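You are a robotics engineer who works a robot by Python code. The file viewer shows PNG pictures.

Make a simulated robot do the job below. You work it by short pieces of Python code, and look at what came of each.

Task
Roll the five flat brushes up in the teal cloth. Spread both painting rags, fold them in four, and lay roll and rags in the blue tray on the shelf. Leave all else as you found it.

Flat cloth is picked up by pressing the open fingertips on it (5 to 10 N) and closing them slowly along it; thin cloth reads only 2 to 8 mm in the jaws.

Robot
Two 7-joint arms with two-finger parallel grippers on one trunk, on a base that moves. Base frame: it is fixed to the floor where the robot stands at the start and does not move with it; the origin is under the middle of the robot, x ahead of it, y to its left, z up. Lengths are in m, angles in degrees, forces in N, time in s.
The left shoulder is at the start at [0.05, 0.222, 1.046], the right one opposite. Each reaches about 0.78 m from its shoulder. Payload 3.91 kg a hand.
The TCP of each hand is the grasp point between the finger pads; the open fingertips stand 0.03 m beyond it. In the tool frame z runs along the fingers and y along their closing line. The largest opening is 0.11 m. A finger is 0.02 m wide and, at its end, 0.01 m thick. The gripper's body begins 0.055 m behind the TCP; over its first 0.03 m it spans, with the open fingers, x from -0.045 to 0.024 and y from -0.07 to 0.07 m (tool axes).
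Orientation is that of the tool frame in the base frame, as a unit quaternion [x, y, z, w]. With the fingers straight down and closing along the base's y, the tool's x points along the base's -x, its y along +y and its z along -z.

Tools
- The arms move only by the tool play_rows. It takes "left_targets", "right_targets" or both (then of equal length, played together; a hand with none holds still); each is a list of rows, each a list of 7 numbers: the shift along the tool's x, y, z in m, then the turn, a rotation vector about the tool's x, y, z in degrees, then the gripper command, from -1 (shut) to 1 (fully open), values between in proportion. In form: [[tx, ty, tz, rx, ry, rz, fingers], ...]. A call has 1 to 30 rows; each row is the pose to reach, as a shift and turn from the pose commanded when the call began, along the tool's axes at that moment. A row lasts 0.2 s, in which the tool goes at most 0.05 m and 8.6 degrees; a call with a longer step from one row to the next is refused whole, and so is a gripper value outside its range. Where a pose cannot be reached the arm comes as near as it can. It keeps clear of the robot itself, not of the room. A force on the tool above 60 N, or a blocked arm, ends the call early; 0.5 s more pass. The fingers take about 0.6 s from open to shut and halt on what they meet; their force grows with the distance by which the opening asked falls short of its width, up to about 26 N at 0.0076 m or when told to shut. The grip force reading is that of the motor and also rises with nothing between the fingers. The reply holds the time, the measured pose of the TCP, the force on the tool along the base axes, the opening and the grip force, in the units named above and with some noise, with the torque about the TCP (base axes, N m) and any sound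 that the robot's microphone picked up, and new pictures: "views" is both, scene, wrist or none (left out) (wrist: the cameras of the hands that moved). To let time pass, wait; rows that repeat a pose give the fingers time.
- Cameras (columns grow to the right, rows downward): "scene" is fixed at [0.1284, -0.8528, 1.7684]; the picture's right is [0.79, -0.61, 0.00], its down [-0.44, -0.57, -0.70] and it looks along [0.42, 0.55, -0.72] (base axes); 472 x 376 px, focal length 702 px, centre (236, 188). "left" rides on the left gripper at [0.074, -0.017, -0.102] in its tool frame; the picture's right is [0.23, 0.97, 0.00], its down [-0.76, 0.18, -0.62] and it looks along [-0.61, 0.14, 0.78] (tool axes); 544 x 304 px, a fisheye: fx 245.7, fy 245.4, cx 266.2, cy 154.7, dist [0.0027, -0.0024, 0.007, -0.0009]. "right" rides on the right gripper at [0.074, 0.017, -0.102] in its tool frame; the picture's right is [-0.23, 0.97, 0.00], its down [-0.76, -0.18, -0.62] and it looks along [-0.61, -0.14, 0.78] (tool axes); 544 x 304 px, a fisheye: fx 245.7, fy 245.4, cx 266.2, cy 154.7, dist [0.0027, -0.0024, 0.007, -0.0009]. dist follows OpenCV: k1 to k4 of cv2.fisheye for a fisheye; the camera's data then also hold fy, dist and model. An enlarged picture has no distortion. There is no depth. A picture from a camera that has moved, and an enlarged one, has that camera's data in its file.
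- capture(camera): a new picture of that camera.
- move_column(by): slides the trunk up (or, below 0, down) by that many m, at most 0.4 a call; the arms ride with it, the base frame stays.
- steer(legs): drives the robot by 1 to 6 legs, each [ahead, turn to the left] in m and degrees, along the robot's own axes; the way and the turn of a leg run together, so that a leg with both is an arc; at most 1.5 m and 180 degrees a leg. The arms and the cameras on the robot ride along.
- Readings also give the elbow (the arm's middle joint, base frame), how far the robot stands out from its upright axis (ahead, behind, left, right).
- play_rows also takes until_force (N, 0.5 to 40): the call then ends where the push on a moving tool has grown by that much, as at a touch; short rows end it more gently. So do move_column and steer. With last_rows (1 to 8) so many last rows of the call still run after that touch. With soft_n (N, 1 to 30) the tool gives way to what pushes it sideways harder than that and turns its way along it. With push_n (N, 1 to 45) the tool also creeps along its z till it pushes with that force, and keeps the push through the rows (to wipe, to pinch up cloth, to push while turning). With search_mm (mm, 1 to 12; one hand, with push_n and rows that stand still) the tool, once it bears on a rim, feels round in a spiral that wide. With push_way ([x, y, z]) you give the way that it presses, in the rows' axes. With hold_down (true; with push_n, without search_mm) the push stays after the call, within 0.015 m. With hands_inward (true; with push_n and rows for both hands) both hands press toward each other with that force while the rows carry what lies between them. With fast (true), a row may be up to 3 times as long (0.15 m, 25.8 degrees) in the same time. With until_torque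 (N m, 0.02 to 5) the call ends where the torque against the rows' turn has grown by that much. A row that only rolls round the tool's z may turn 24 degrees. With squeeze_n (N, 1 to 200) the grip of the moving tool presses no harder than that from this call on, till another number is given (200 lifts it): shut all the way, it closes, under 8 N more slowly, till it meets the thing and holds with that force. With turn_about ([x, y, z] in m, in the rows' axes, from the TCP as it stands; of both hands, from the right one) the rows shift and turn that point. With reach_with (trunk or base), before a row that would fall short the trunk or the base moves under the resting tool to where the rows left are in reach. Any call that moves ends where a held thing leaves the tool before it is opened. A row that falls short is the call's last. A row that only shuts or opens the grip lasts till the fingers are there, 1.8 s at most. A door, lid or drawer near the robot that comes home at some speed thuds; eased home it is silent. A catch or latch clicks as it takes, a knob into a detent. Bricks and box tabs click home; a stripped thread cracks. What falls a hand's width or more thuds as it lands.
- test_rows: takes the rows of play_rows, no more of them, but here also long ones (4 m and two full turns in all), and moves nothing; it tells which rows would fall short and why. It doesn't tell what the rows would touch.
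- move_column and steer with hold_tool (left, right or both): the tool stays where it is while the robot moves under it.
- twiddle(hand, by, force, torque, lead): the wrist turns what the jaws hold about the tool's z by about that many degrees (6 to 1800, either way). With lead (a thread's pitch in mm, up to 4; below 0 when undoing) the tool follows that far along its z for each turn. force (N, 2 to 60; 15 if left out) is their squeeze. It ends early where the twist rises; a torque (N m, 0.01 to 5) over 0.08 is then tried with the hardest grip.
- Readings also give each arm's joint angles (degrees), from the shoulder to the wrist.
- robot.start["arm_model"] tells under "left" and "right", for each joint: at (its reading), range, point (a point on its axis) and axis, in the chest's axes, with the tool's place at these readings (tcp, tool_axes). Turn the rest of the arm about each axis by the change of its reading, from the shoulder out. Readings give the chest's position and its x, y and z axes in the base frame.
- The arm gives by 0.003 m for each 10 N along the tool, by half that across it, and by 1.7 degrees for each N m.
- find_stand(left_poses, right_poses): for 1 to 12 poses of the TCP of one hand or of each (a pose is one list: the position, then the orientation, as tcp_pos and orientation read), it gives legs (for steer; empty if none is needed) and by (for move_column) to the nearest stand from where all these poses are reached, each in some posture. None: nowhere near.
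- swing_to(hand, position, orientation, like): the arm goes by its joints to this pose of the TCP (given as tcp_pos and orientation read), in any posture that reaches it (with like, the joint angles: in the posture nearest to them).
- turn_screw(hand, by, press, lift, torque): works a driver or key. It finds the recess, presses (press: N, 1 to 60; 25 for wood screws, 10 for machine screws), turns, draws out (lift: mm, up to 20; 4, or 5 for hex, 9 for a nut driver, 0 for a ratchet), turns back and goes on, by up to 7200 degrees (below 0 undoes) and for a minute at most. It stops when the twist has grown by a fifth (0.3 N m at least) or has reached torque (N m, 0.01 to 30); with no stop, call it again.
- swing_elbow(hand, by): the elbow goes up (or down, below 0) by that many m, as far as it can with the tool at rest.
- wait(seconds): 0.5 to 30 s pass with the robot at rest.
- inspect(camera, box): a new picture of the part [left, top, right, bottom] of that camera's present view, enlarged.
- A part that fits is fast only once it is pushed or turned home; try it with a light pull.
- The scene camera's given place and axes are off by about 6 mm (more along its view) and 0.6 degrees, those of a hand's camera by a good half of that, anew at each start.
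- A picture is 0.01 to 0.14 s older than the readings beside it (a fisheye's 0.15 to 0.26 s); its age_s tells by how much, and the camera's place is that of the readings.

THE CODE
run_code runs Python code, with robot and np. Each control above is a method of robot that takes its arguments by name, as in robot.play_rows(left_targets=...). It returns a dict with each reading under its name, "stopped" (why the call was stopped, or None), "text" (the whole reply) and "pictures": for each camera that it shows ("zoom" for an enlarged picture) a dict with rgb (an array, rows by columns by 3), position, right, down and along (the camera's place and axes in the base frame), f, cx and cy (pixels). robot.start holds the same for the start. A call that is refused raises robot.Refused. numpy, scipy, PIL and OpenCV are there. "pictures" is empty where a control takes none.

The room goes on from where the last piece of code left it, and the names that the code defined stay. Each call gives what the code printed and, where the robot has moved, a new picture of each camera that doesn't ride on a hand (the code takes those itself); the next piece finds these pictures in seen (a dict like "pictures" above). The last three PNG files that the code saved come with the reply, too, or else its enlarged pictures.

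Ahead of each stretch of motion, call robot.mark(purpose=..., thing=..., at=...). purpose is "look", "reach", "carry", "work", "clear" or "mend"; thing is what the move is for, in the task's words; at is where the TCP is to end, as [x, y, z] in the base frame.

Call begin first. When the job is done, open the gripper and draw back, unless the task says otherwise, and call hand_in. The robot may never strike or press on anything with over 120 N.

Request:
begin()

```text
The code runs in /workdir/runs/start0.
time_s: 0.0
left_tcp_pos: [0.4033, 0.0116, 0.9825]
left_orientation: [0.0, 1.0, 0.0, 0.0]
left_force: [0.0, 0.0, 0.0]
left_wrist_torque: [0.0, 0.0, 0.0]
left_opening: 0.11
left_gripper_force: 0.0
left_joint angles: [103.3, 16.1, -82.3, 93.6, -76.3, 100.4, -100.5]
left_elbow: [0.333, 0.286, 1.116]
right_tcp_pos: [0.3059, -0.263, 0.9743]
right_orientation: [0.0, 1.0, 0.001, 0.0]
right_force: [0.0, 0.0, 0.0]
right_wrist_torque: [0.0, 0.0, 0.0]
right_opening: 0.11
right_gripper_force: 0.0
right_joint angles: [-13.0, 123.1, 28.7, 129.8, -57.0, 78.9, -131.2]
right_elbow: [0.106, -0.466, 1.209]
trunk travel left (down, up): [-0.288, 0.194]
robot x, y, heading: [0.0023, -0.0004, 0.0]
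stands out: [0.45, 0.29, 0.34, 0.54]
chest position: [-0.0, -0.0, 1.0464]
chest axes: [[1.0, 0.0, 0.0], [0.0, 1.0, 0.0], [0.0, 0.0, 1.0]]
at 0 s; pictures: scene
```

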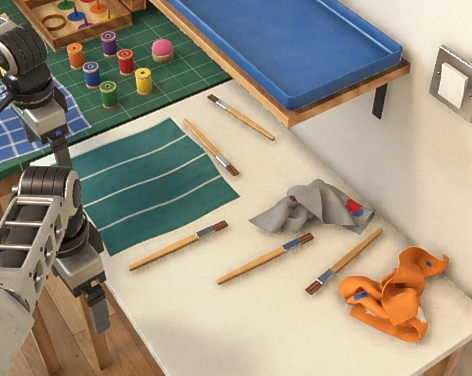

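```python
import numpy as np, json
from PIL import Image
print(robot.start.keys())
for k,v in robot.start.items():
    if k not in ('pictures','text'): print(k, v)
def save(p,name,scale=1):
    im=Image.fromarray(np.asarray(p['rgb']).astype(np.uint8))
    if scale!=1: im=im.resize((int(im.width*scale),int(im.height*scale)),Image.LANCZOS)
    im.save(name)
P={}
for c in ['scene','left','right']:
    r=robot.capture(camera=c)
    p=r['pictures'][c]; P[c]=p
    print(c,{k:v for k,v in p.items() if k!='rgb'})
    save(p,c+'0.png',2.5 if c=='scene' else 2)
```

```text
dict_keys(['stopped', 'text', 'time_s', 'left_tcp_pos', 'left_orientation', 'left_force', 'left_wrist_torque', 'left_opening', 'left_gripper_force', 'left_joint angles', 'left_elbow', 'right_tcp_pos', 'right_orientation', 'right_force', 'right_wrist_torque', 'right_opening', 'right_gripper_force', 'right_joint angles', 'right_elbow', 'trunk travel left (down, up)', 'robot x, y, heading', 'stands out', 'chest position', 'chest axes', 'pictures', 'arm_model'])
stopped None
time_s 0.0
left_tcp_pos [0.4033, 0.0116, 0.9825]
left_orientation [0.0, 1.0, 0.0, 0.0]
left_force [0.0, 0.0, 0.0]
left_wrist_torque [0.0, 0.0, 0.0]
left_opening 0.11
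left_gripper_force 0.0
left_joint angles [103.3, 16.1, -82.3, 93.6, -76.3, 100.4, -100.5]
left_elbow [0.333, 0.286, 1.116]
right_tcp_pos [0.3059, -0.263, 0.9743]
right_orientation [0.0, 1.0, 0.001, 0.0]
right_force [0.0, 0.0, 0.0]
right_wrist_torque [0.0, 0.0, 0.0]
right_opening 0.11
right_gripper_force 0.0
right_joint angles [-13.0, 123.1, 28.7, 129.8, -57.0, 78.9, -131.2]
right_elbow [0.106, -0.466, 1.209]
trunk travel left (down, up) [-0.288, 0.194]
robot x, y, heading [0.0023, -0.0004, 0.0]
stands out [0.45, 0.29, 0.34, 0.54]
chest position [-0.0, -0.0, 1.0464]
chest axes [[1.0, 0.0, 0.0], [0.0, 1.0, 0.0], [0.0, 0.0, 1.0]]
arm_model {'left': {'at': [103.28, 16.13, -82.26, 93.59, -76.35, 100.36, -100.46], 'range': [[-66.0, 170.0], [-23.0, 147.0], [-147.0, 147.0], [2.0, 144.0], [-164.0, 164.0], [-115.0, 115.0], [-172.0, 172.0]], 'point': [[0.05, 0.1578, 0.0], [0.05, 0.2222, 0.0], [0.1335, 0.2471, 0.0197], [0.333, 0.2859, 0.0695], [0.3683, 0.2011, 0.0908], [0.4032, 0.0116, 0.1261], [0.4032, 0.0116, 0.0711]], 'axis': [[0.0, -1.0, 0.0], [-0.2296, 0.0, 0.9733], [-0.9349, -0.2779, -0.2206], [0.264, -0.1294, -0.9558], [-0.1781, 0.9674, -0.1801], [0.9835, 0.1811, 0.0002], [-0.0002, 0.0002, 1.0]], 'slides': [False, False, False, False, False, False, False], 'tcp': [0.4033, 0.0116, -0.0639], 'tool_axes': [[-1.0, 0.0004, -0.0002], [0.0004, 1.0, -0.0002], [0.0002, -0.0002, -1.0]]}, 'right': {'at': [-13.03, 123.1, 28.75, 129.8, -57.01, 78.95, -131.23], 'range': [[-66.0, 170.0], [-23.0, 147.0], [-147.0, 147.0], [2.0, 144.0], [-164.0, 164.0], [-115.0, 115.0], [-172.0, 172.0]], 'point': [[0.05, -0.1578, 0.0], [0.05, -0.2222, 0.0], [0.061, -0.297, 0.0475], [0.1055, -0.4663, 0.1622], [0.1792, -0.4078, 0.1553], [0.3059, -0.2633, 0.1179], [0.3059, -0.2632, 0.0629]], 'axis': [[0.0, -1.0,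 0.0], [-0.9742, 0.0, 0.2255], [0.1231, -0.8378, 0.532], [-0.3029, 0.4788, 0.824], [0.6472, 0.738, -0.1909], [-0.7517, 0.6595, 0.0012], [-0.0004, 0.0014, -1.0]], 'slides': [False, False, False, False, False, False, False], 'tcp': [0.3059, -0.263, -0.0721], 'tool_axes': [[-1.0, 0.0006, 0.0004], [0.0006, 1.0, 0.0014], [-0.0004, 0.0014, -1.0]]}}
scene {'position': array([ 0.1284, -0.8528,  1.7684]), 'right': array([ 0.7936, -0.6084,  0.    ]), 'down': array([-0.4357, -0.5683, -0.698 ]), 'along': array([ 0.4247,  0.554 , -0.7161]), 'f': 701.6, 'cx': 236.0, 'cy': 188.0, 'age_s': 0.073}
left {'position': array([ 0.3293, -0.0063,  1.0839]), 'right': array([-0.2269,  0.9739,  0.001 ]), 'down': array([0.7626, 0.177 , 0.6221]), 'along': array([ 0.6057,  0.142 , -0.783 ]), 'f': 245.7, 'cx': 266.2, 'cy': 154.7, 'fy': 245.4, 'dist': array([ 0.0027, -0.0024,  0.007 , -0.0009]), 'model': 'fisheye', 'age_s': 0.234}
right {'position': array([ 0.2325, -0.2451,  1.0758]), 'right': array([0.2276, 0.9738, 0.0018]), 'down': array([ 0.7628, -0.1794,  0.6213]), 'along': array([ 0.6052, -0.14  , -0.7836]), 'f': 245.7, 'cx': 266.2, 'cy': 154.7, 'fy': 245.4, 'dist': array([ 0.0027, -0.0024,  0.007 , -0.0009]), 'model': 'fisheye', 'age_s': 0.228}
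at 0 s; pictures: scene0.png, left0.png, right0.png
```

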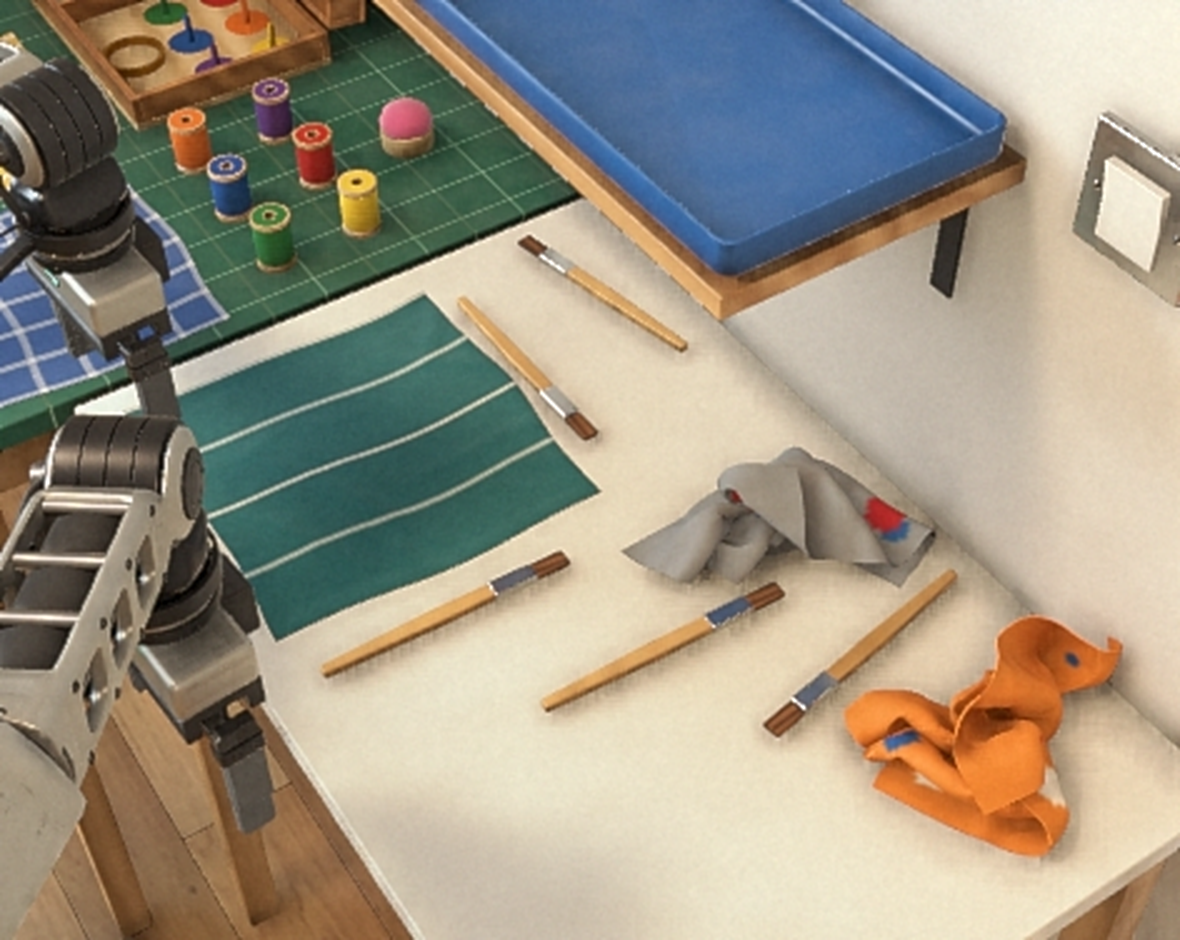

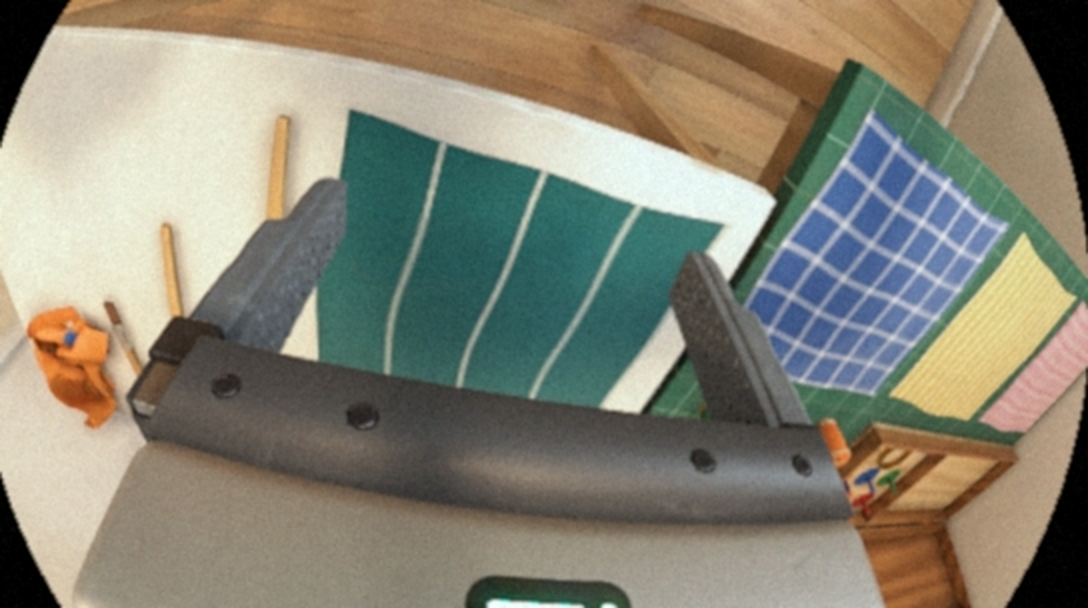

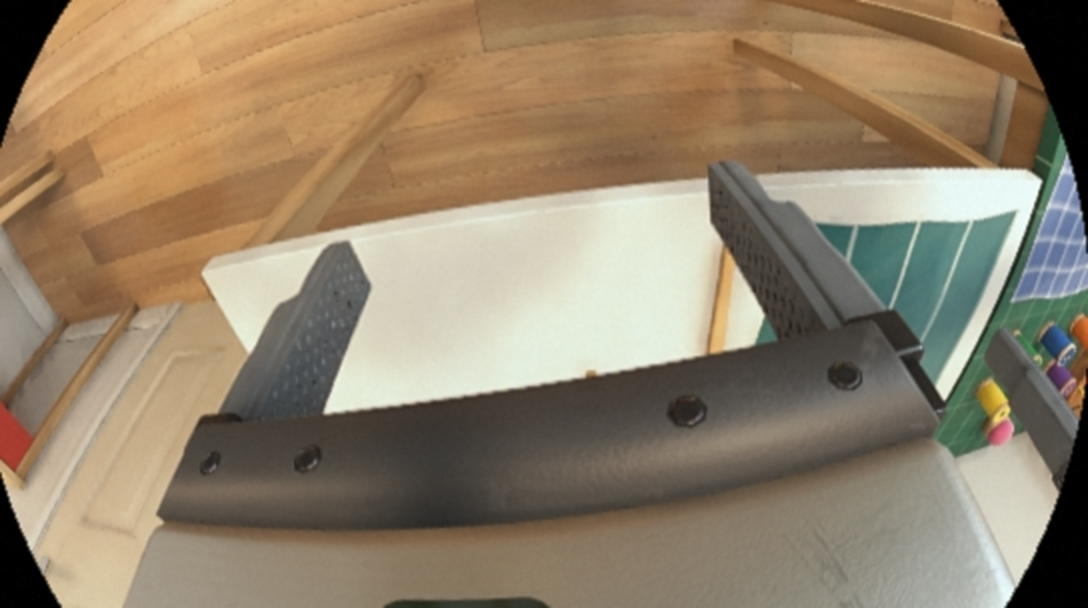

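```python
import cv2
from scipy.spatial.transform import Rotation as Rot
def ray(p,u,v):
    x=(u-p['cx'])/p['f']; y=(v-p['cy'])/p.get('fy',p['f'])
    if p.get('model')=='fisheye':
        td=np.hypot(x,y); k=p['dist']; t=td
        for _ in range(20):
            t=td/(1+k[0]*t**2+k[1]*t**4+k[2]*t**6+k[3]*t**8)
        s=np.sin(t)/td if td>1e-9 else 1
        d=np.array([x*s,y*s,np.cos(t)])
    else: d=np.array([x,y,1.])
    w=d[0]*np.array(p['right'])+d[1]*np.array(p['down'])+d[2]*np.array(p['along'])
    return np.array(p['position']),w/np.linalg.norm(w)
def onz(p,u,v,z):
    o,d=ray(p,u,v); return o+d*(z-o[2])/d[2]
def proj(p,X):
    X=np.asarray(X,float)-np.array(p['position'])
    c=np.stack([X@np.array(p['right']),X@np.array(p['down']),X@np.array(p['along'])],-1)
    if p.get('model')=='fisheye':
        r=np.hypot(c[...,0],c[...,1]); t=np.arctan2(r,c[...,2]); k=p['dist']
        td=t*(1+k[0]*t**2+k[1]*t**4+k[2]*t**6+k[3]*t**8); s=td/np.maximum(r,1e-9)
        return np.stack([p['cx']+p['f']*c[...,0]*s,p['cy']+p['fy']*c[...,1]*s],-1)
    return np.stack([p['cx']+p['f']*c[...,0]/c[...,2],p['cy']+p['f']*c[...,1]/c[...,2]],-1)
def tri(*obs):
    A=np.zeros((3,3));b=np.zeros(3);rs=[]
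    for p,u,v in obs:
        o,d=ray(p,u,v); M=np.eye(3)-np.outer(d,d);A+=M;b+=M@o;rs.append((o,M))
    X=np.linalg.solve(A,b); return X.round(4),[round(float(np.linalg.norm(M@(X-o))),4) for o,M in rs]
S=P['scene'];L=P['left'];Rr=P['right']
print(tri((S,276/2.5,640/2.5),(L,351/2,110/2)))
print(tri((S,324/2.5,672/2.5),(L,284/2,117/2),(Rr,728/2,245/2)))
print(tri((S,324/2.5,672/2.5),(L,284/2,117/2)))
print(tri((S,545/2.5,707/2.5),(L,166/2,225/2),(Rr,592/2,372/2)))
print(tri((S,76/2.5,408/2.5),(L,776/2,200/2),(Rr,1040/2,178/2)))
print(tri((L,724/2,225/2),(Rr,1018/2,210/2)))
def zoom(cam,box,name):
    r=robot.inspect(camera=cam,box=box); p=r['pictures']['zoom']; save(p,name); return p
Z1=zoom('scene',[50,80,290,280],'z1.png')
Z2=zoom('scene',[230,160,470,360],'z2.png')
Z3=zoom('scene',[130,0,430,150],'z3.png')
print({k:v for k,v in Z1.items() if k!='rgb'},Z1['rgb'].shape)
```

```text
(array([ 0.4262, -0.0981,  0.795 ]), [0.0008, 0.0008])
(array([ 0.4353, -0.1449,  0.791 ]), [0.0057, 0.0018, 0.0067])
(array([ 0.4369, -0.1442,  0.796 ]), [0.0017, 0.0017])
(array([ 0.5391, -0.2622,  0.7895]), [0.0067, 0.0018, 0.0062])
(array([0.4183, 0.1994, 0.7896]), [0.0089, 0.0064, 0.007])
(array([0.444 , 0.1608, 0.7945]), [0.0053, 0.0053])
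{'position': array([ 0.1284, -0.8528,  1.7684]), 'right': array([ 0.7936, -0.6084,  0.    ]), 'down': array([-0.4357, -0.5683, -0.698 ]), 'along': array([ 0.4247,  0.554 , -0.7161]), 'f': 1319.1, 'cx': 360.1, 'cy': 203.0, 'age_s': 0.073} (376, 472, 3)
at 0 s; pictures: z1.png, z2.png, z3.png
```

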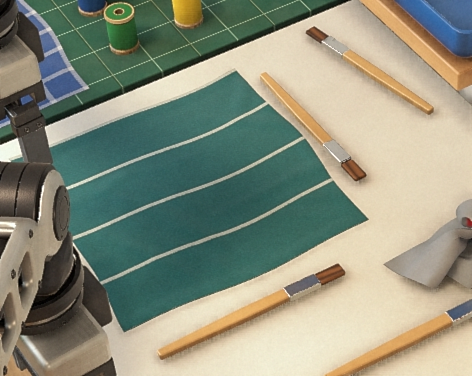

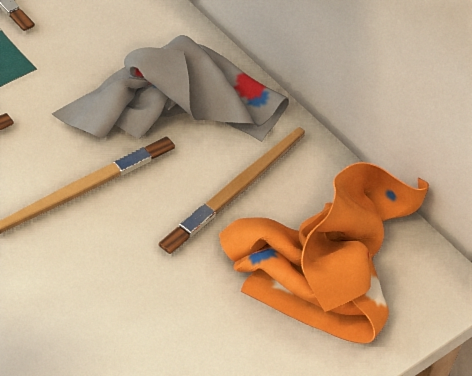

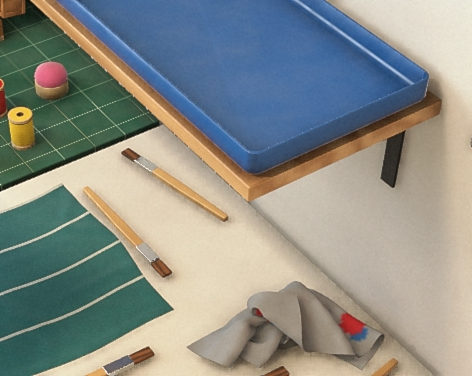

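```python
ZT=0.792
def hires(box=(0,0,472,376),n=3,cam='scene'):
    l,t,r,b=box; out=[]
    w=(r-l)/n; h=(b-t)/n
    for i in range(n):
        for j in range(n):
            bx=[max(0,l+i*w-3),max(0,t+j*h-3),min(472,l+(i+1)*w+3),min(376,t+(j+1)*h+3)]
            out.append(robot.inspect(camera=cam,box=[int(round(x)) for x in bx])['pictures']['zoom'])
    return out
def ortho(pics,x0,x1,y0,y1,z,res=0.001,name='o.png',grid=0.05,marks=None):
    # picture up = +x, picture left = +y
    xs=np.arange(x1,x0,-res); ys=np.arange(y1,y0,-res)
    X,Y=np.meshgrid(xs,ys,indexing='ij'); W=np.stack([X,Y,np.full_like(X,z)],-1)
    img=np.zeros(X.shape+(3,),np.uint8)
    for p in pics:
        uv=proj(p,W).astype(np.float32); h,w=p['rgb'].shape[:2]
        m=(uv[...,0]>=0.5)&(uv[...,0]<=w-1.5)&(uv[...,1]>=0.5)&(uv[...,1]<=h-1.5)
        if p.get('model')!='fisheye': m&=((W-np.array(p['position']))@np.array(p['along']))>0
        s=cv2.remap(np.asarray(p['rgb']).astype(np.uint8),uv[...,0]-0.5,uv[...,1]-0.5,cv2.INTER_CUBIC)
        img[m]=s[m]
    img=np.ascontiguousarray(img)
    if grid:
        ov=img.copy()
        for x in np.arange(np.ceil(x0/grid)*grid,x1,grid):
            r=int(round((x1-x)/res)); cv2.line(ov,(0,r),(img.shape[1],r),(0,0,0),1)
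        for y in np.arange(np.ceil(y0/grid)*grid,y1,grid):
            c=int(round((y1-y)/res)); cv2.line(ov,(c,0),(c,img.shape[0]),(0,0,0),1)
        img=cv2.addWeighted(ov,0.25,img,0.75,0)
        for x in np.arange(np.ceil(x0/grid)*grid,x1,grid):
            r=int(round((x1-x)/res)); cv2.putText(img,'%.2f'%x,(2,r-2),0,0.4,(255,0,0),1)
        for y in np.arange(np.ceil(y0/grid)*grid,y1,grid):
            c=int(round((y1-y)/res)); cv2.putText(img,'%.2f'%y,(c+2,12),0,0.4,(255,0,0),1)
    if marks is not None:
        for m in marks: cv2.circle(img,(int((y1-m[1])/res),int((x1-m[0])/res)),4,(255,0,255),1)
    Image.fromarray(img).save(name); return img
H0=hires(n=4)
_=ortho(H0,0.33,1.0,-0.75,0.35,ZT,0.0008,'o.png')
```

```text
at 0 s; pictures: o.png
```

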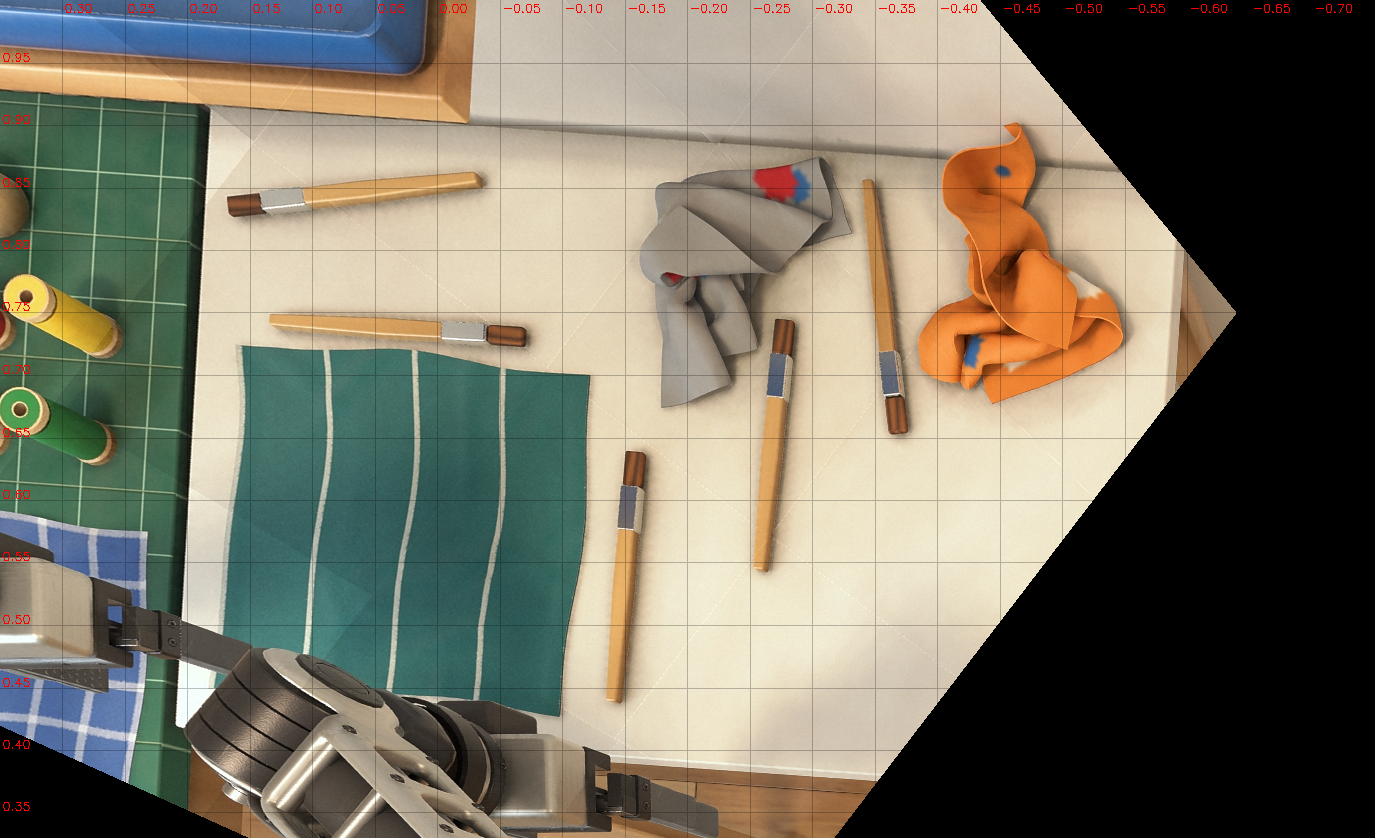

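```python
np.set_printoptions(precision=4,suppress=True)
def onplane(p,u,v,p0,n):
    o,d=ray(p,u,v); return o+d*((np.array(p0)-o)@n)/(d@n)
a=np.radians(-3.6); nx=np.array([np.cos(a),np.sin(a),0]); ny=np.array([-np.sin(a),np.cos(a),0])
for off in (0,0.01,0.02):
    w0=np.array([0.902+off,0,0.79])
    c=onplane(S,1025/2.5,158/2.5,w0,nx); print('shelf back right top',c)
    print(' front right top',onz(S,722/2.5,293/2.5,c[2]),' front left..',onz(S,395/2.5,0,c[2]))
    print(' bracket bottom',onplane(S,951/2.5,297/2.5,w0,nx))
print('legs',onz(Rr,418/2,78/2,0),onz(Rr,738/2,43/2,0),onz(L,595/2,48/2,0), onz(L,640/2,12/2,0))
print('table corners',onz(Rr,205/2,272/2,0.79),onz(Rr,1040/2,178/2,0.79))
Z=zoom('scene',[260,20,430,140],'z1.png')
Z=zoom('scene',[110,200,250,310],'z2.png')
Z=zoom('left',[100,20,400,220],'z3.png')
```

```text
shelf back right top [ 0.8826 -0.3088  1.1298]
 front right top [ 0.651  -0.2934  1.1298]  front left.. [0.6755 0.0814 1.1298]
 bracket bottom [ 0.8849 -0.2715  0.9924]
shelf back right top [ 0.893  -0.3013  1.1209]
 front right top [ 0.6583 -0.2856  1.1209]  front left.. [0.6831 0.0944 1.1209]
 bracket bottom [ 0.8954 -0.2635  0.9816]
shelf back right top [ 0.9035 -0.2937  1.112 ]
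 front right top [ 0.6656 -0.2778  1.112 ]  front left.. [0.6907 0.1074 1.112 ]
 bracket bottom [ 0.9059 -0.2554  0.9708]
legs [ 0.3785 -0.5334  0.    ] [0.4375 0.1737 0.    ] [0.4438 0.1586 0.    ] [0.3381 0.2292 0.    ]
table corners [ 0.354  -0.5476  0.79  ] [0.41   0.1914 0.79  ]
at 0 s; pictures: z1.png, z2.png, z3.png
```

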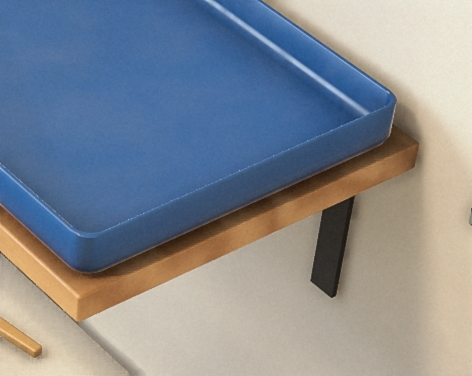

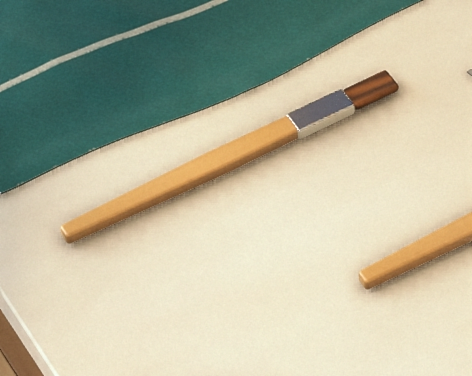

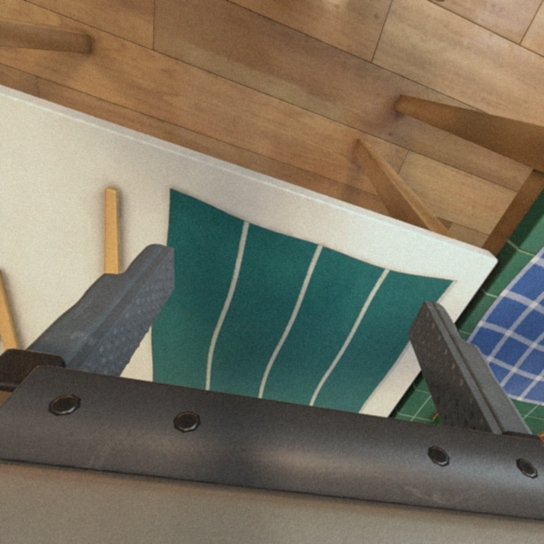

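```python
from scipy.optimize import least_squares
AM=robot.start['arm_model']
def fk(h,q,full=False):
    m=AM[h]; R=np.eye(3); t=np.zeros(3); pts=[]
    for i in range(7):
        p=np.array(m['point'][i]); ax=np.array(m['axis'][i]); ax=ax/np.linalg.norm(ax)
        pts.append(R@p+t)
        Ri=Rot.from_rotvec(ax*np.radians(q[i]-m['at'][i])).as_matrix()
        t=R@(p-Ri@p)+t; R=R@Ri
    pos=R@np.array(m['tcp'])+t; Rt=R@np.array(m['tool_axes']).T
    return (pos,Rt,pts) if full else (pos,Rt)
for h in ('left','right'):
    pos,Rt,pts=fk(h,[0,0,0,2,0,0,0],True); print(h,pos,Rt.round(2),np.array(pts).round(3),sep='\n')
def Q(R): return Rot.from_matrix(R).as_quat()
R0=np.diag([-1.,1,-1])
def Rz(a): return Rot.from_euler('z',a,degrees=True).as_matrix()
def Ry(a): return Rot.from_euler('y',a,degrees=True).as_matrix()
def Rx(a): return Rot.from_euler('x',a,degrees=True).as_matrix()
def pose(p,R): return list(map(float,p))+list(map(float,Q(R)))
print(robot.find_stand(left_poses=[pose([0.84,0.065,0.825],Ry(-10)@Rz(-90)@R0),pose([0.6,0.03,0.85],Rz(-90)@R0)],right_poses=[pose([0.755,-0.355,0.825],R0),pose([0.6,0.03,0.85],Rz(90)@R0)]))
print(robot.test_rows(right_targets=[[-0.23,0.11,0.14,0,0,0,0]])['text'])
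for nm,bx in (('z1.png',[185,212,235,252]),('z2.png',[205,150,250,186]),('z3.png',[200,85,285,150])): zoom('scene',bx,nm)
```

```text
left
[ 0.0668  0.2224 -0.7761]
[[-1.   -0.    0.03]
 [-0.    1.    0.  ]
 [-0.03  0.   -1.  ]]
[[ 0.05   0.158  0.   ]
 [ 0.05   0.222  0.   ]
 [ 0.05   0.222 -0.089]
 [ 0.07   0.222 -0.298]
 [ 0.053  0.222 -0.39 ]
 [ 0.06   0.222 -0.586]
 [ 0.062  0.222 -0.641]]
right
[ 0.0666 -0.2222 -0.776 ]
[[-1.   -0.    0.03]
 [-0.    1.   -0.  ]
 [-0.03 -0.   -1.  ]]
[[ 0.05  -0.158  0.   ]
 [ 0.05  -0.222  0.   ]
 [ 0.05  -0.222 -0.089]
 [ 0.07  -0.222 -0.298]
 [ 0.053 -0.222 -0.39 ]
 [ 0.06  -0.222 -0.586]
 [ 0.062 -0.222 -0.641]]
{'stopped': None, 'text': 'legs: [[0.0, -33.7], [0.2704, 0.0], [0.0, 33.7]]\nby: 0.0', 'legs': [[0.0, -33.7], [0.2704, 0.0], [0.0, 33.7]], 'by': 0.0, 'pictures': {}}
right hand would fall short: row 1 (row 1: joint 1, 2 at its end (1 is at the shoulder); short by 0.062 m and 0.0 degrees; another posture of the arm reaches the last pose; with reach_with the robot looks for a place from which the rows are in reach)
at 0 s; pictures: scene, z1.png, z2.png, z3.png
```

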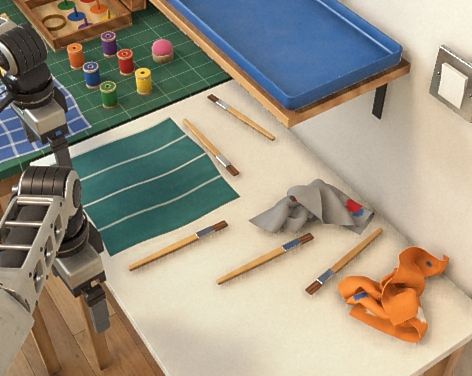

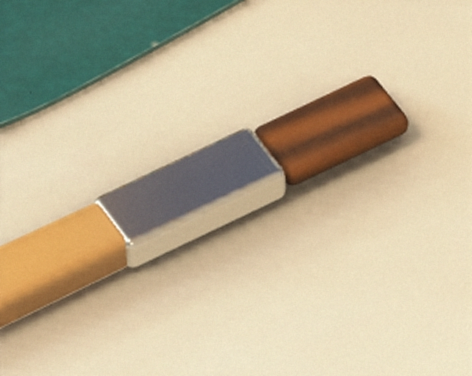

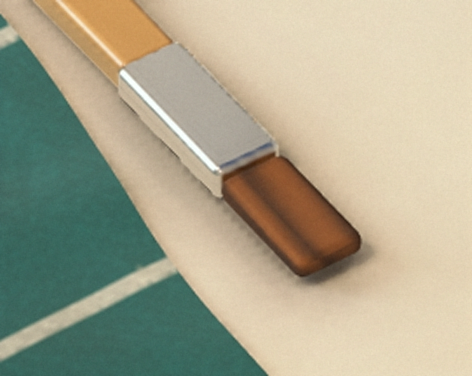

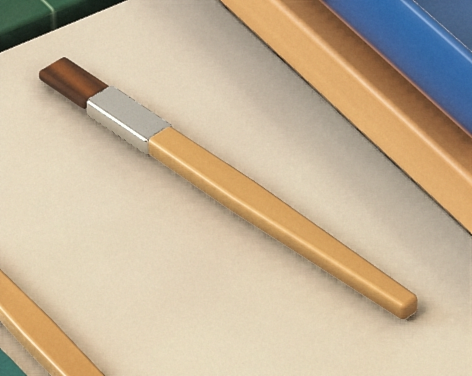

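```python
_=ortho([Rr],-0.2,0.8,-0.9,0.7,0.0,0.0016,'o.png',grid=0.1)
_=ortho([L],-0.2,0.8,-0.9,0.7,0.0,0.0016,'o2.png',grid=0.1)
for u in range(60,500,40): print(u,onz(Rr,u,0,0.0),onz(Rr,u,0,0.25))
_=ortho([L],0.33,0.8,-0.3,0.35,ZT,0.0008,'o3.png')
```

```text
60 [-0.137  -1.2173  0.    ] [-0.0511 -0.9914  0.25  ]
100 [-0.006  -0.9792  0.    ] [ 0.0494 -0.8086  0.25  ]
140 [ 0.092 -0.779  0.   ] [ 0.1247 -0.6549  0.25  ]
180 [ 0.167  -0.6018  0.    ] [ 0.1822 -0.5189  0.25  ]
220 [ 0.2249 -0.4373  0.    ] [ 0.2266 -0.3926  0.25  ]
260 [ 0.2696 -0.2779  0.    ] [ 0.2609 -0.2702  0.25  ]
300 [ 0.3033 -0.1169  0.    ] [ 0.2869 -0.1467  0.25  ]
340 [0.3273 0.0525 0.    ] [ 0.3053 -0.0167  0.25  ]
380 [0.3418 0.2381 0.    ] [0.3164 0.1258 0.25  ]
420 [0.3462 0.4507 0.    ] [0.3198 0.289  0.25  ]
460 [0.3386 0.7061 0.    ] [0.314 0.485 0.25 ]
at 0 s; pictures: o.png, o2.png, o3.png
```

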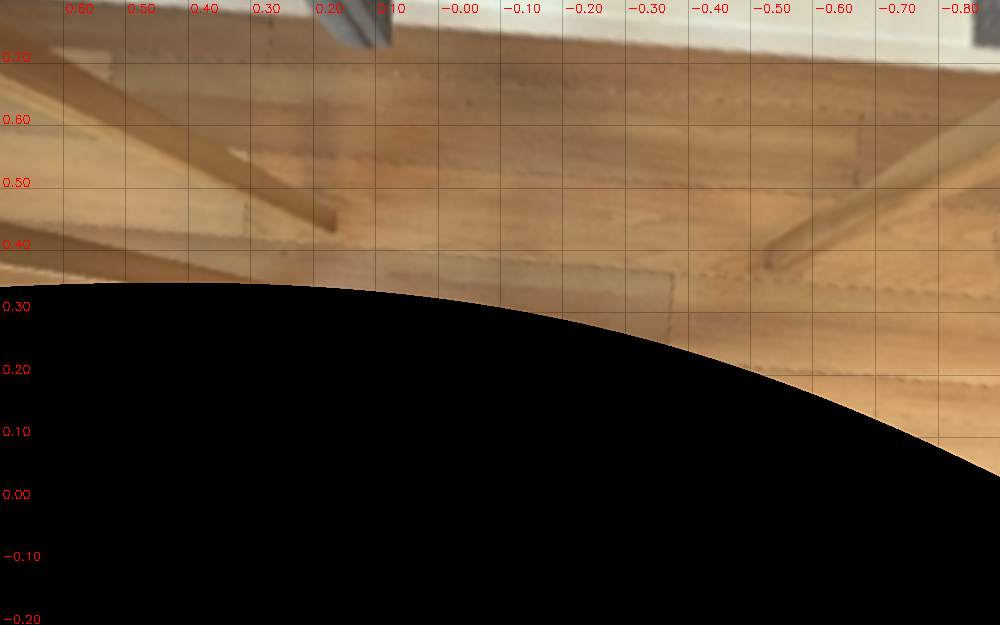

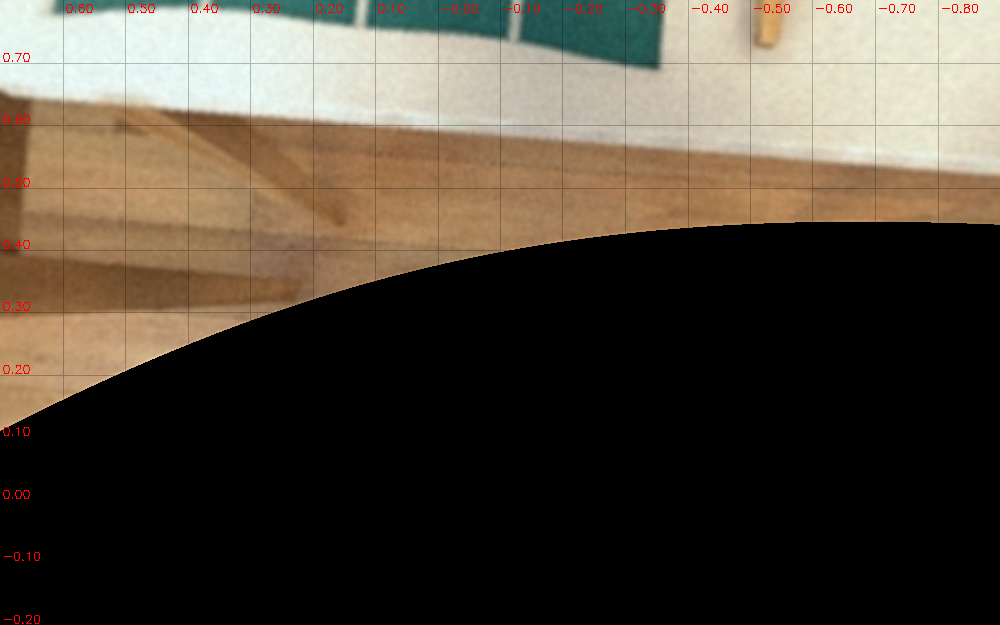

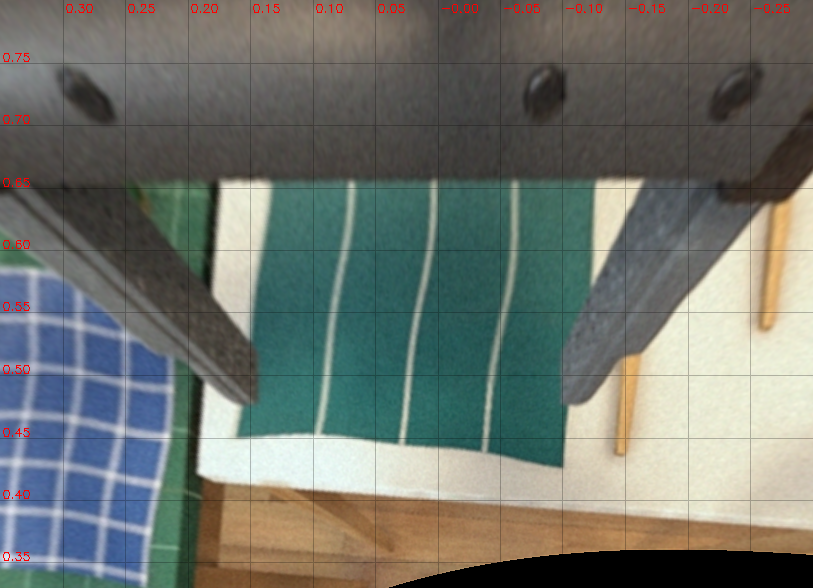

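```python
def chest_T(b): # b=(x,y,heading,z)
    return np.array([b[0],b[1],b[3]]),Rz(b[2])
def ik(h,pos,R,b,q0,w=0.0,qn=None):
    c,Rc=chest_T(b); pl=Rc.T@(np.array(pos)-c); Rl=Rc.T@R
    rg=np.array(AM[h]['range']); lo,hi=rg[:,0]+1,rg[:,1]-1
    qn=np.array(q0,float) if qn is None else np.array(qn,float)
    def f(q):
        p,Rt=fk(h,q); return np.r_[(p-pl)*1000,Rot.from_matrix(Rt@Rl.T).as_rotvec()*200,(q-qn)*(0.002+w)]
    s=least_squares(f,np.clip(q0,lo+.1,hi-.1),bounds=(lo,hi),max_nfev=60)
    p,Rt,pts=fk(h,s.x,True)
    return s.x,np.linalg.norm(s.fun[:6]),Rc@pts[3]+c,Rc@pts[5]+c
QN={'left':[40,45,-50,80,-40,50,0],'right':[40,45,50,80,40,50,0]}
for h in QN:
    p,Rt,pts=fk(h,QN[h],True); print(h,p,Rt[:,2],pts[3])
    q=np.array(QN[h]); 
def allik(h,pos,R,b,n=10,seed=0):
    rs=np.random.RandomState(seed); rg=np.array(AM[h]['range']); out=[]
    for i in range(n):
        q0=rg[:,0]+(rg[:,1]-rg[:,0])*(0.15+0.7*rs.rand(7))
        q,e,el,wr=ik(h,pos,R,b,q0,0.01,rg.mean(1))
        if e<1.5 and not any(np.abs(q-o[0]).max()<8 for o in out): out.append((q,e,el,wr))
    for q,e,el,wr in out: print('   ',h,q.round(0),'el',el.round(2),'wr',wr.round(2))
    if not out: print('   none')
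    return out
b=(0.17,-0.15,-2,1.046)
print('B1');_=allik('right',[0.55,-0.15,0.825],R0,b)
print('B1 flipped');_=allik('right',[0.55,-0.15,0.825],Rz(180)@R0,b)
print('place R');_=allik('right',[0.62,0.02,0.83],Rz(90)@R0,b)
print('place R other');_=allik('right',[0.62,0.02,0.83],Rz(-90)@R0,b)
print('B4');_=allik('left',[0.735,0.03,0.825],Rz(-90)@R0,b)
print('B4 other');_=allik('left',[0.735,0.03,0.825],Rz(90)@R0,b)
```

```text
left [ 0.5187  0.1386 -0.2303] [ 0.2607 -0.9516 -0.1627] [ 0.2021  0.4218 -0.1612]
right [ 0.1579 -0.7     0.1996] [-0.5387 -0.2922  0.7902] [ 0.1882 -0.4434 -0.1447]
B1
    right [ 93.  13. -99. 100. -89.  82. -95.] el [ 0.5  -0.43  1.06] wr [ 0.55 -0.15  1.02]
    right [  60.    8.  -64.  100.   62. -114.   77.] el [ 0.47 -0.41  0.91] wr [ 0.55 -0.15  1.01]
B1 flipped
    right [  94.   13. -100.  100.  -88.   81.   85.] el [ 0.5  -0.43  1.06] wr [ 0.55 -0.15  1.02]
    right [  68.   11.  -72.  100.   70. -107.  -99.] el [ 0.49 -0.42  0.94] wr [ 0.55 -0.15  1.01]
place R
   none
place R other
   none
B4
    left [ 85.  30. -88.  67. -94.  88. 129.] el [0.5  0.19 1.03] wr [0.73 0.03 1.01]
    left [ 59. -22.  32.  67. 138. 113.  72.] el [ 0.47 -0.04  0.92] wr [0.73 0.03 1.01]
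    left [  62.   20.  -40.   67.   48. -111.  -61.] el [0.49 0.15 0.93] wr [0.73 0.03 1.01]
    left [  58.  -21.   29.   67.  -39. -114. -106.] el [ 0.47 -0.03  0.91] wr [0.73 0.03 1.01]
B4 other
    left [ 86.  30. -90.  67. -92.  87. -51.] el [0.5  0.19 1.03] wr [0.74 0.03 1.01]
    left [  71.   27.  -60.   67.   66. -102.  125.] el [0.49 0.18 0.96] wr [0.74 0.03 1.01]
    left [  59.   16.  -32.   67.   39. -114.  115.] el [0.49 0.13 0.91] wr [0.74 0.03 1.01]
    left [  59.  -22.   32.   67.  138.  113. -108.] el [ 0.47 -0.04  0.92] wr [0.74 0.03 1.01]
    left [  58.  -21.   29.   67.  -39. -114.   74.] el [ 0.47 -0.03  0.91] wr [0.74 0.03 1.01]
at 0 s; pictures: none, as the robot has not moved
```

```python
from scipy.interpolate import PchipInterpolator
RB=np.diag([1.,-1,-1])
def ori(phi,lam=0,tau=0): return Rz(phi)@Rx(tau)@Ry(-lam)@RB
def angs(R,near=0):
    a=Rot.from_matrix(R@RB).as_euler('ZXY',degrees=True)
    phi=a[0]+360*np.round((near-a[0])/360); return np.array([phi,-a[2],a[1]])
ST={'r':robot.start}
def upd(r,show=True):
    ST['r']={**ST['r'],**{k:v for k,v in r.items() if k!='pictures'}}
    if show:
        s=ST['r']
        for h in ('left','right'):
            print(h,np.array(s[h+'_tcp_pos']),angs(Rot.from_quat(s[h+'_orientation']).as_matrix()).round(1),'open',s[h+'_opening'],'gf',s[h+'_gripper_force'],'F',s[h+'_force'],'q',np.round(s[h+'_joint angles']).astype(int).tolist(),'el',s[h+'_elbow'])
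        print('t',s['time_s'],'stopped',r.get('stopped'),'chest',s['chest position'],{k:v for k,v in r.items() if 'sound' in k or 'heard' in k})
    return r
def cur(h): s=ST['r']; return np.array(s[h+'_tcp_pos']),Rot.from_quat(s[h+'_orientation']).as_matrix()
def base(): s=ST['r']; b=s['robot x, y, heading']; return (s['chest position'][0],s['chest position'][1],b[2],s['chest position'][2])
GR={'left':0.11,'right':0.11}
def state(h,near=0):
    p,R=cur(h); return np.r_[p,angs(R,near),GR[h]]
def W(p,phi,lam,tau,op,n=None): return (np.r_[p,phi,lam,tau,op].astype(float),n)
def path(h,wps,v=0.036,w=6.5,near=None):
    s0=state(h,wps[0][0][3] if near is None else near); K=[s0]; T=[0]
    for s,n in wps:
        if n is None:
            d=np.linalg.norm(s[:3]-K[-1][:3]); a=np.degrees(Rot.from_matrix(ori(*s[3:6])@ori(*K[-1][3:6]).T).magnitude())
            n=max(1,int(np.ceil(max(d/v,a/w,abs(s[3]-K[-1][3])/w))))
        K.append(s);T.append(T[-1]+n)
    K=np.array(K);T=np.array(T,float); t=np.arange(1,int(T[-1])+1)
    out=PchipInterpolator(T,K[:,:6])(t) if len(T)>2 else K[0,:6]+(K[1,:6]-K[0,:6])*(t/T[-1])[:,None]
    return np.c_[out,np.interp(t,T,K[:,6])]
def torows(h,S_):
    p0,Rc=cur(h); rows=[]
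    for s in S_:
        d=Rc.T@(s[:3]-p0); rv=Rot.from_matrix(Rc.T@ori(*s[3:6])).as_rotvec(degrees=True)
        rows.append([*map(float,d),*map(float,rv),float(np.clip(s[6]/0.055-1,-1,1))])
    return rows
def steps(h,S_):
    p,R=cur(h); md=ma=0
    for s in S_:
        R2=ori(*s[3:6]); md=max(md,np.linalg.norm(s[:3]-p)); ma=max(ma,np.degrees(Rot.from_matrix(R2@R.T).magnitude())); p,R=s[:3],R2
    return round(md,3),round(ma,1)
def prep(left=None,right=None):
    d={h:x for h,x in (('left',left),('right',right)) if x is not None}
    d={h:(x if isinstance(x,np.ndarray) else path(h,x)) for h,x in d.items()}
    n=max(len(x) for x in d.values())
    return {h:np.r_[x,np.repeat(x[-1:],n-len(x),0)] for h,x in d.items()}
def test(left=None,right=None):
    d=prep(left,right); print('rows',{h:(len(x),steps(h,x)) for h,x in d.items()})
    t=robot.test_rows(**{h+'_targets':torows(h,x[:30]) for h,x in d.items()})['text']; print(t); return t
LOG=[]
def go(left=None,right=None,show=True,**kw):
    d=prep(left,right)
    r=robot.play_rows(**{h+'_targets':torows(h,x) for h,x in d.items()},**kw)
    for h,x in d.items(): GR[h]=x[-1,6]
    LOG.append(r['text']); upd(r,show)
    extra=[l for l in r['text'].split('\n') if not l.split(':')[0].startswith(('left_','right_','time_s','trunk','robot x','stands','chest'))]
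    if show and extra: print(extra)
    return r
robot.mark(purpose='reach',thing='flat brushes',at=[0.573,-0.138,0.982])
r=upd(robot.steer(legs=[[0,-41.5],[0.224,0],[0,41.5]])); print(r['text'])
```

```text
left [ 0.5721 -0.1413  0.9823] [179.7  -0.    0. ] open 0.11 gf 0.1 F [-1.8, -0.4, 0.8] q [103, 16, -82, 94, -76, 100, -100] el [0.503, 0.133, 1.116]
right [ 0.4734 -0.4153  0.9743] [179.8   0.   -0.1] open 0.11 gf 0.0 F [-1.7, -1.1, -1.4] q [-13, 123, 29, 130, -57, 79, -131] el [0.273, -0.618, 1.209]
t 5.6 stopped None chest [0.1686, -0.1516, 1.0464] {}
time_s: 5.6
left_tcp_pos: [0.5721, -0.1413, 0.9823]
left_orientation: [0.003, 1.0, 0.0, 0.0]
left_force: [-1.8, -0.4, 0.8]
left_wrist_torque: [0.03, -0.31, -0.12]
left_opening: 0.11
left_gripper_force: 0.1
left_joint angles: [103.2, 16.2, -82.2, 93.6, -76.4, 100.4, -100.5]
left_elbow: [0.503, 0.133, 1.116]
right_tcp_pos: [0.4734, -0.4153, 0.9743]
right_orientation: [0.002, 1.0, 0.001, 0.0]
right_force: [-1.7, -1.1, -1.4]
right_wrist_torque: [0.27, -0.24, 0.09]
right_opening: 0.11
right_gripper_force: 0.0
right_joint angles: [-13.1, 123.2, 28.8, 129.8, -57.0, 78.9, -131.2]
right_elbow: [0.273, -0.618, 1.209]
trunk travel left (down, up): [-0.288, 0.194]
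robot x, y, heading: [0.1672, -0.1536, -0.6]
stands out: [0.45, 0.29, 0.34, 0.54]
chest position: [0.1686, -0.1516, 1.0464]
chest axes: [[1.0, -0.0037, 0.0001], [0.0037, 1.0, 0.0002], [-0.0001, -0.0002, 1.0]]
at 6 s; pictures: scene
```

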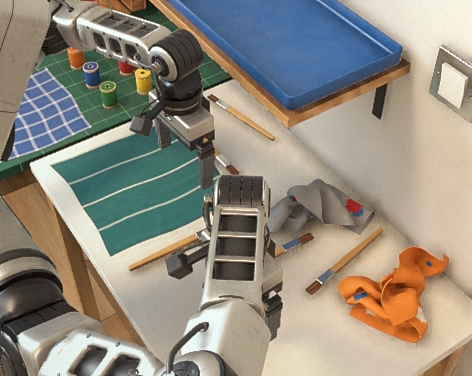

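```python
def cap(c,name=None,scale=2):
    p=robot.capture(camera=c)['pictures'][c]
    if name: save(p,name,scale)
    return p
L1=cap('left','l.png',2.5);R1=cap('right','r.png',2.5);H1=hires(n=4)
Z=zoom('scene',[110,50,300,200],'z1.png')
```

```text
at 6 s; pictures: l.png, r.png, z1.png
```

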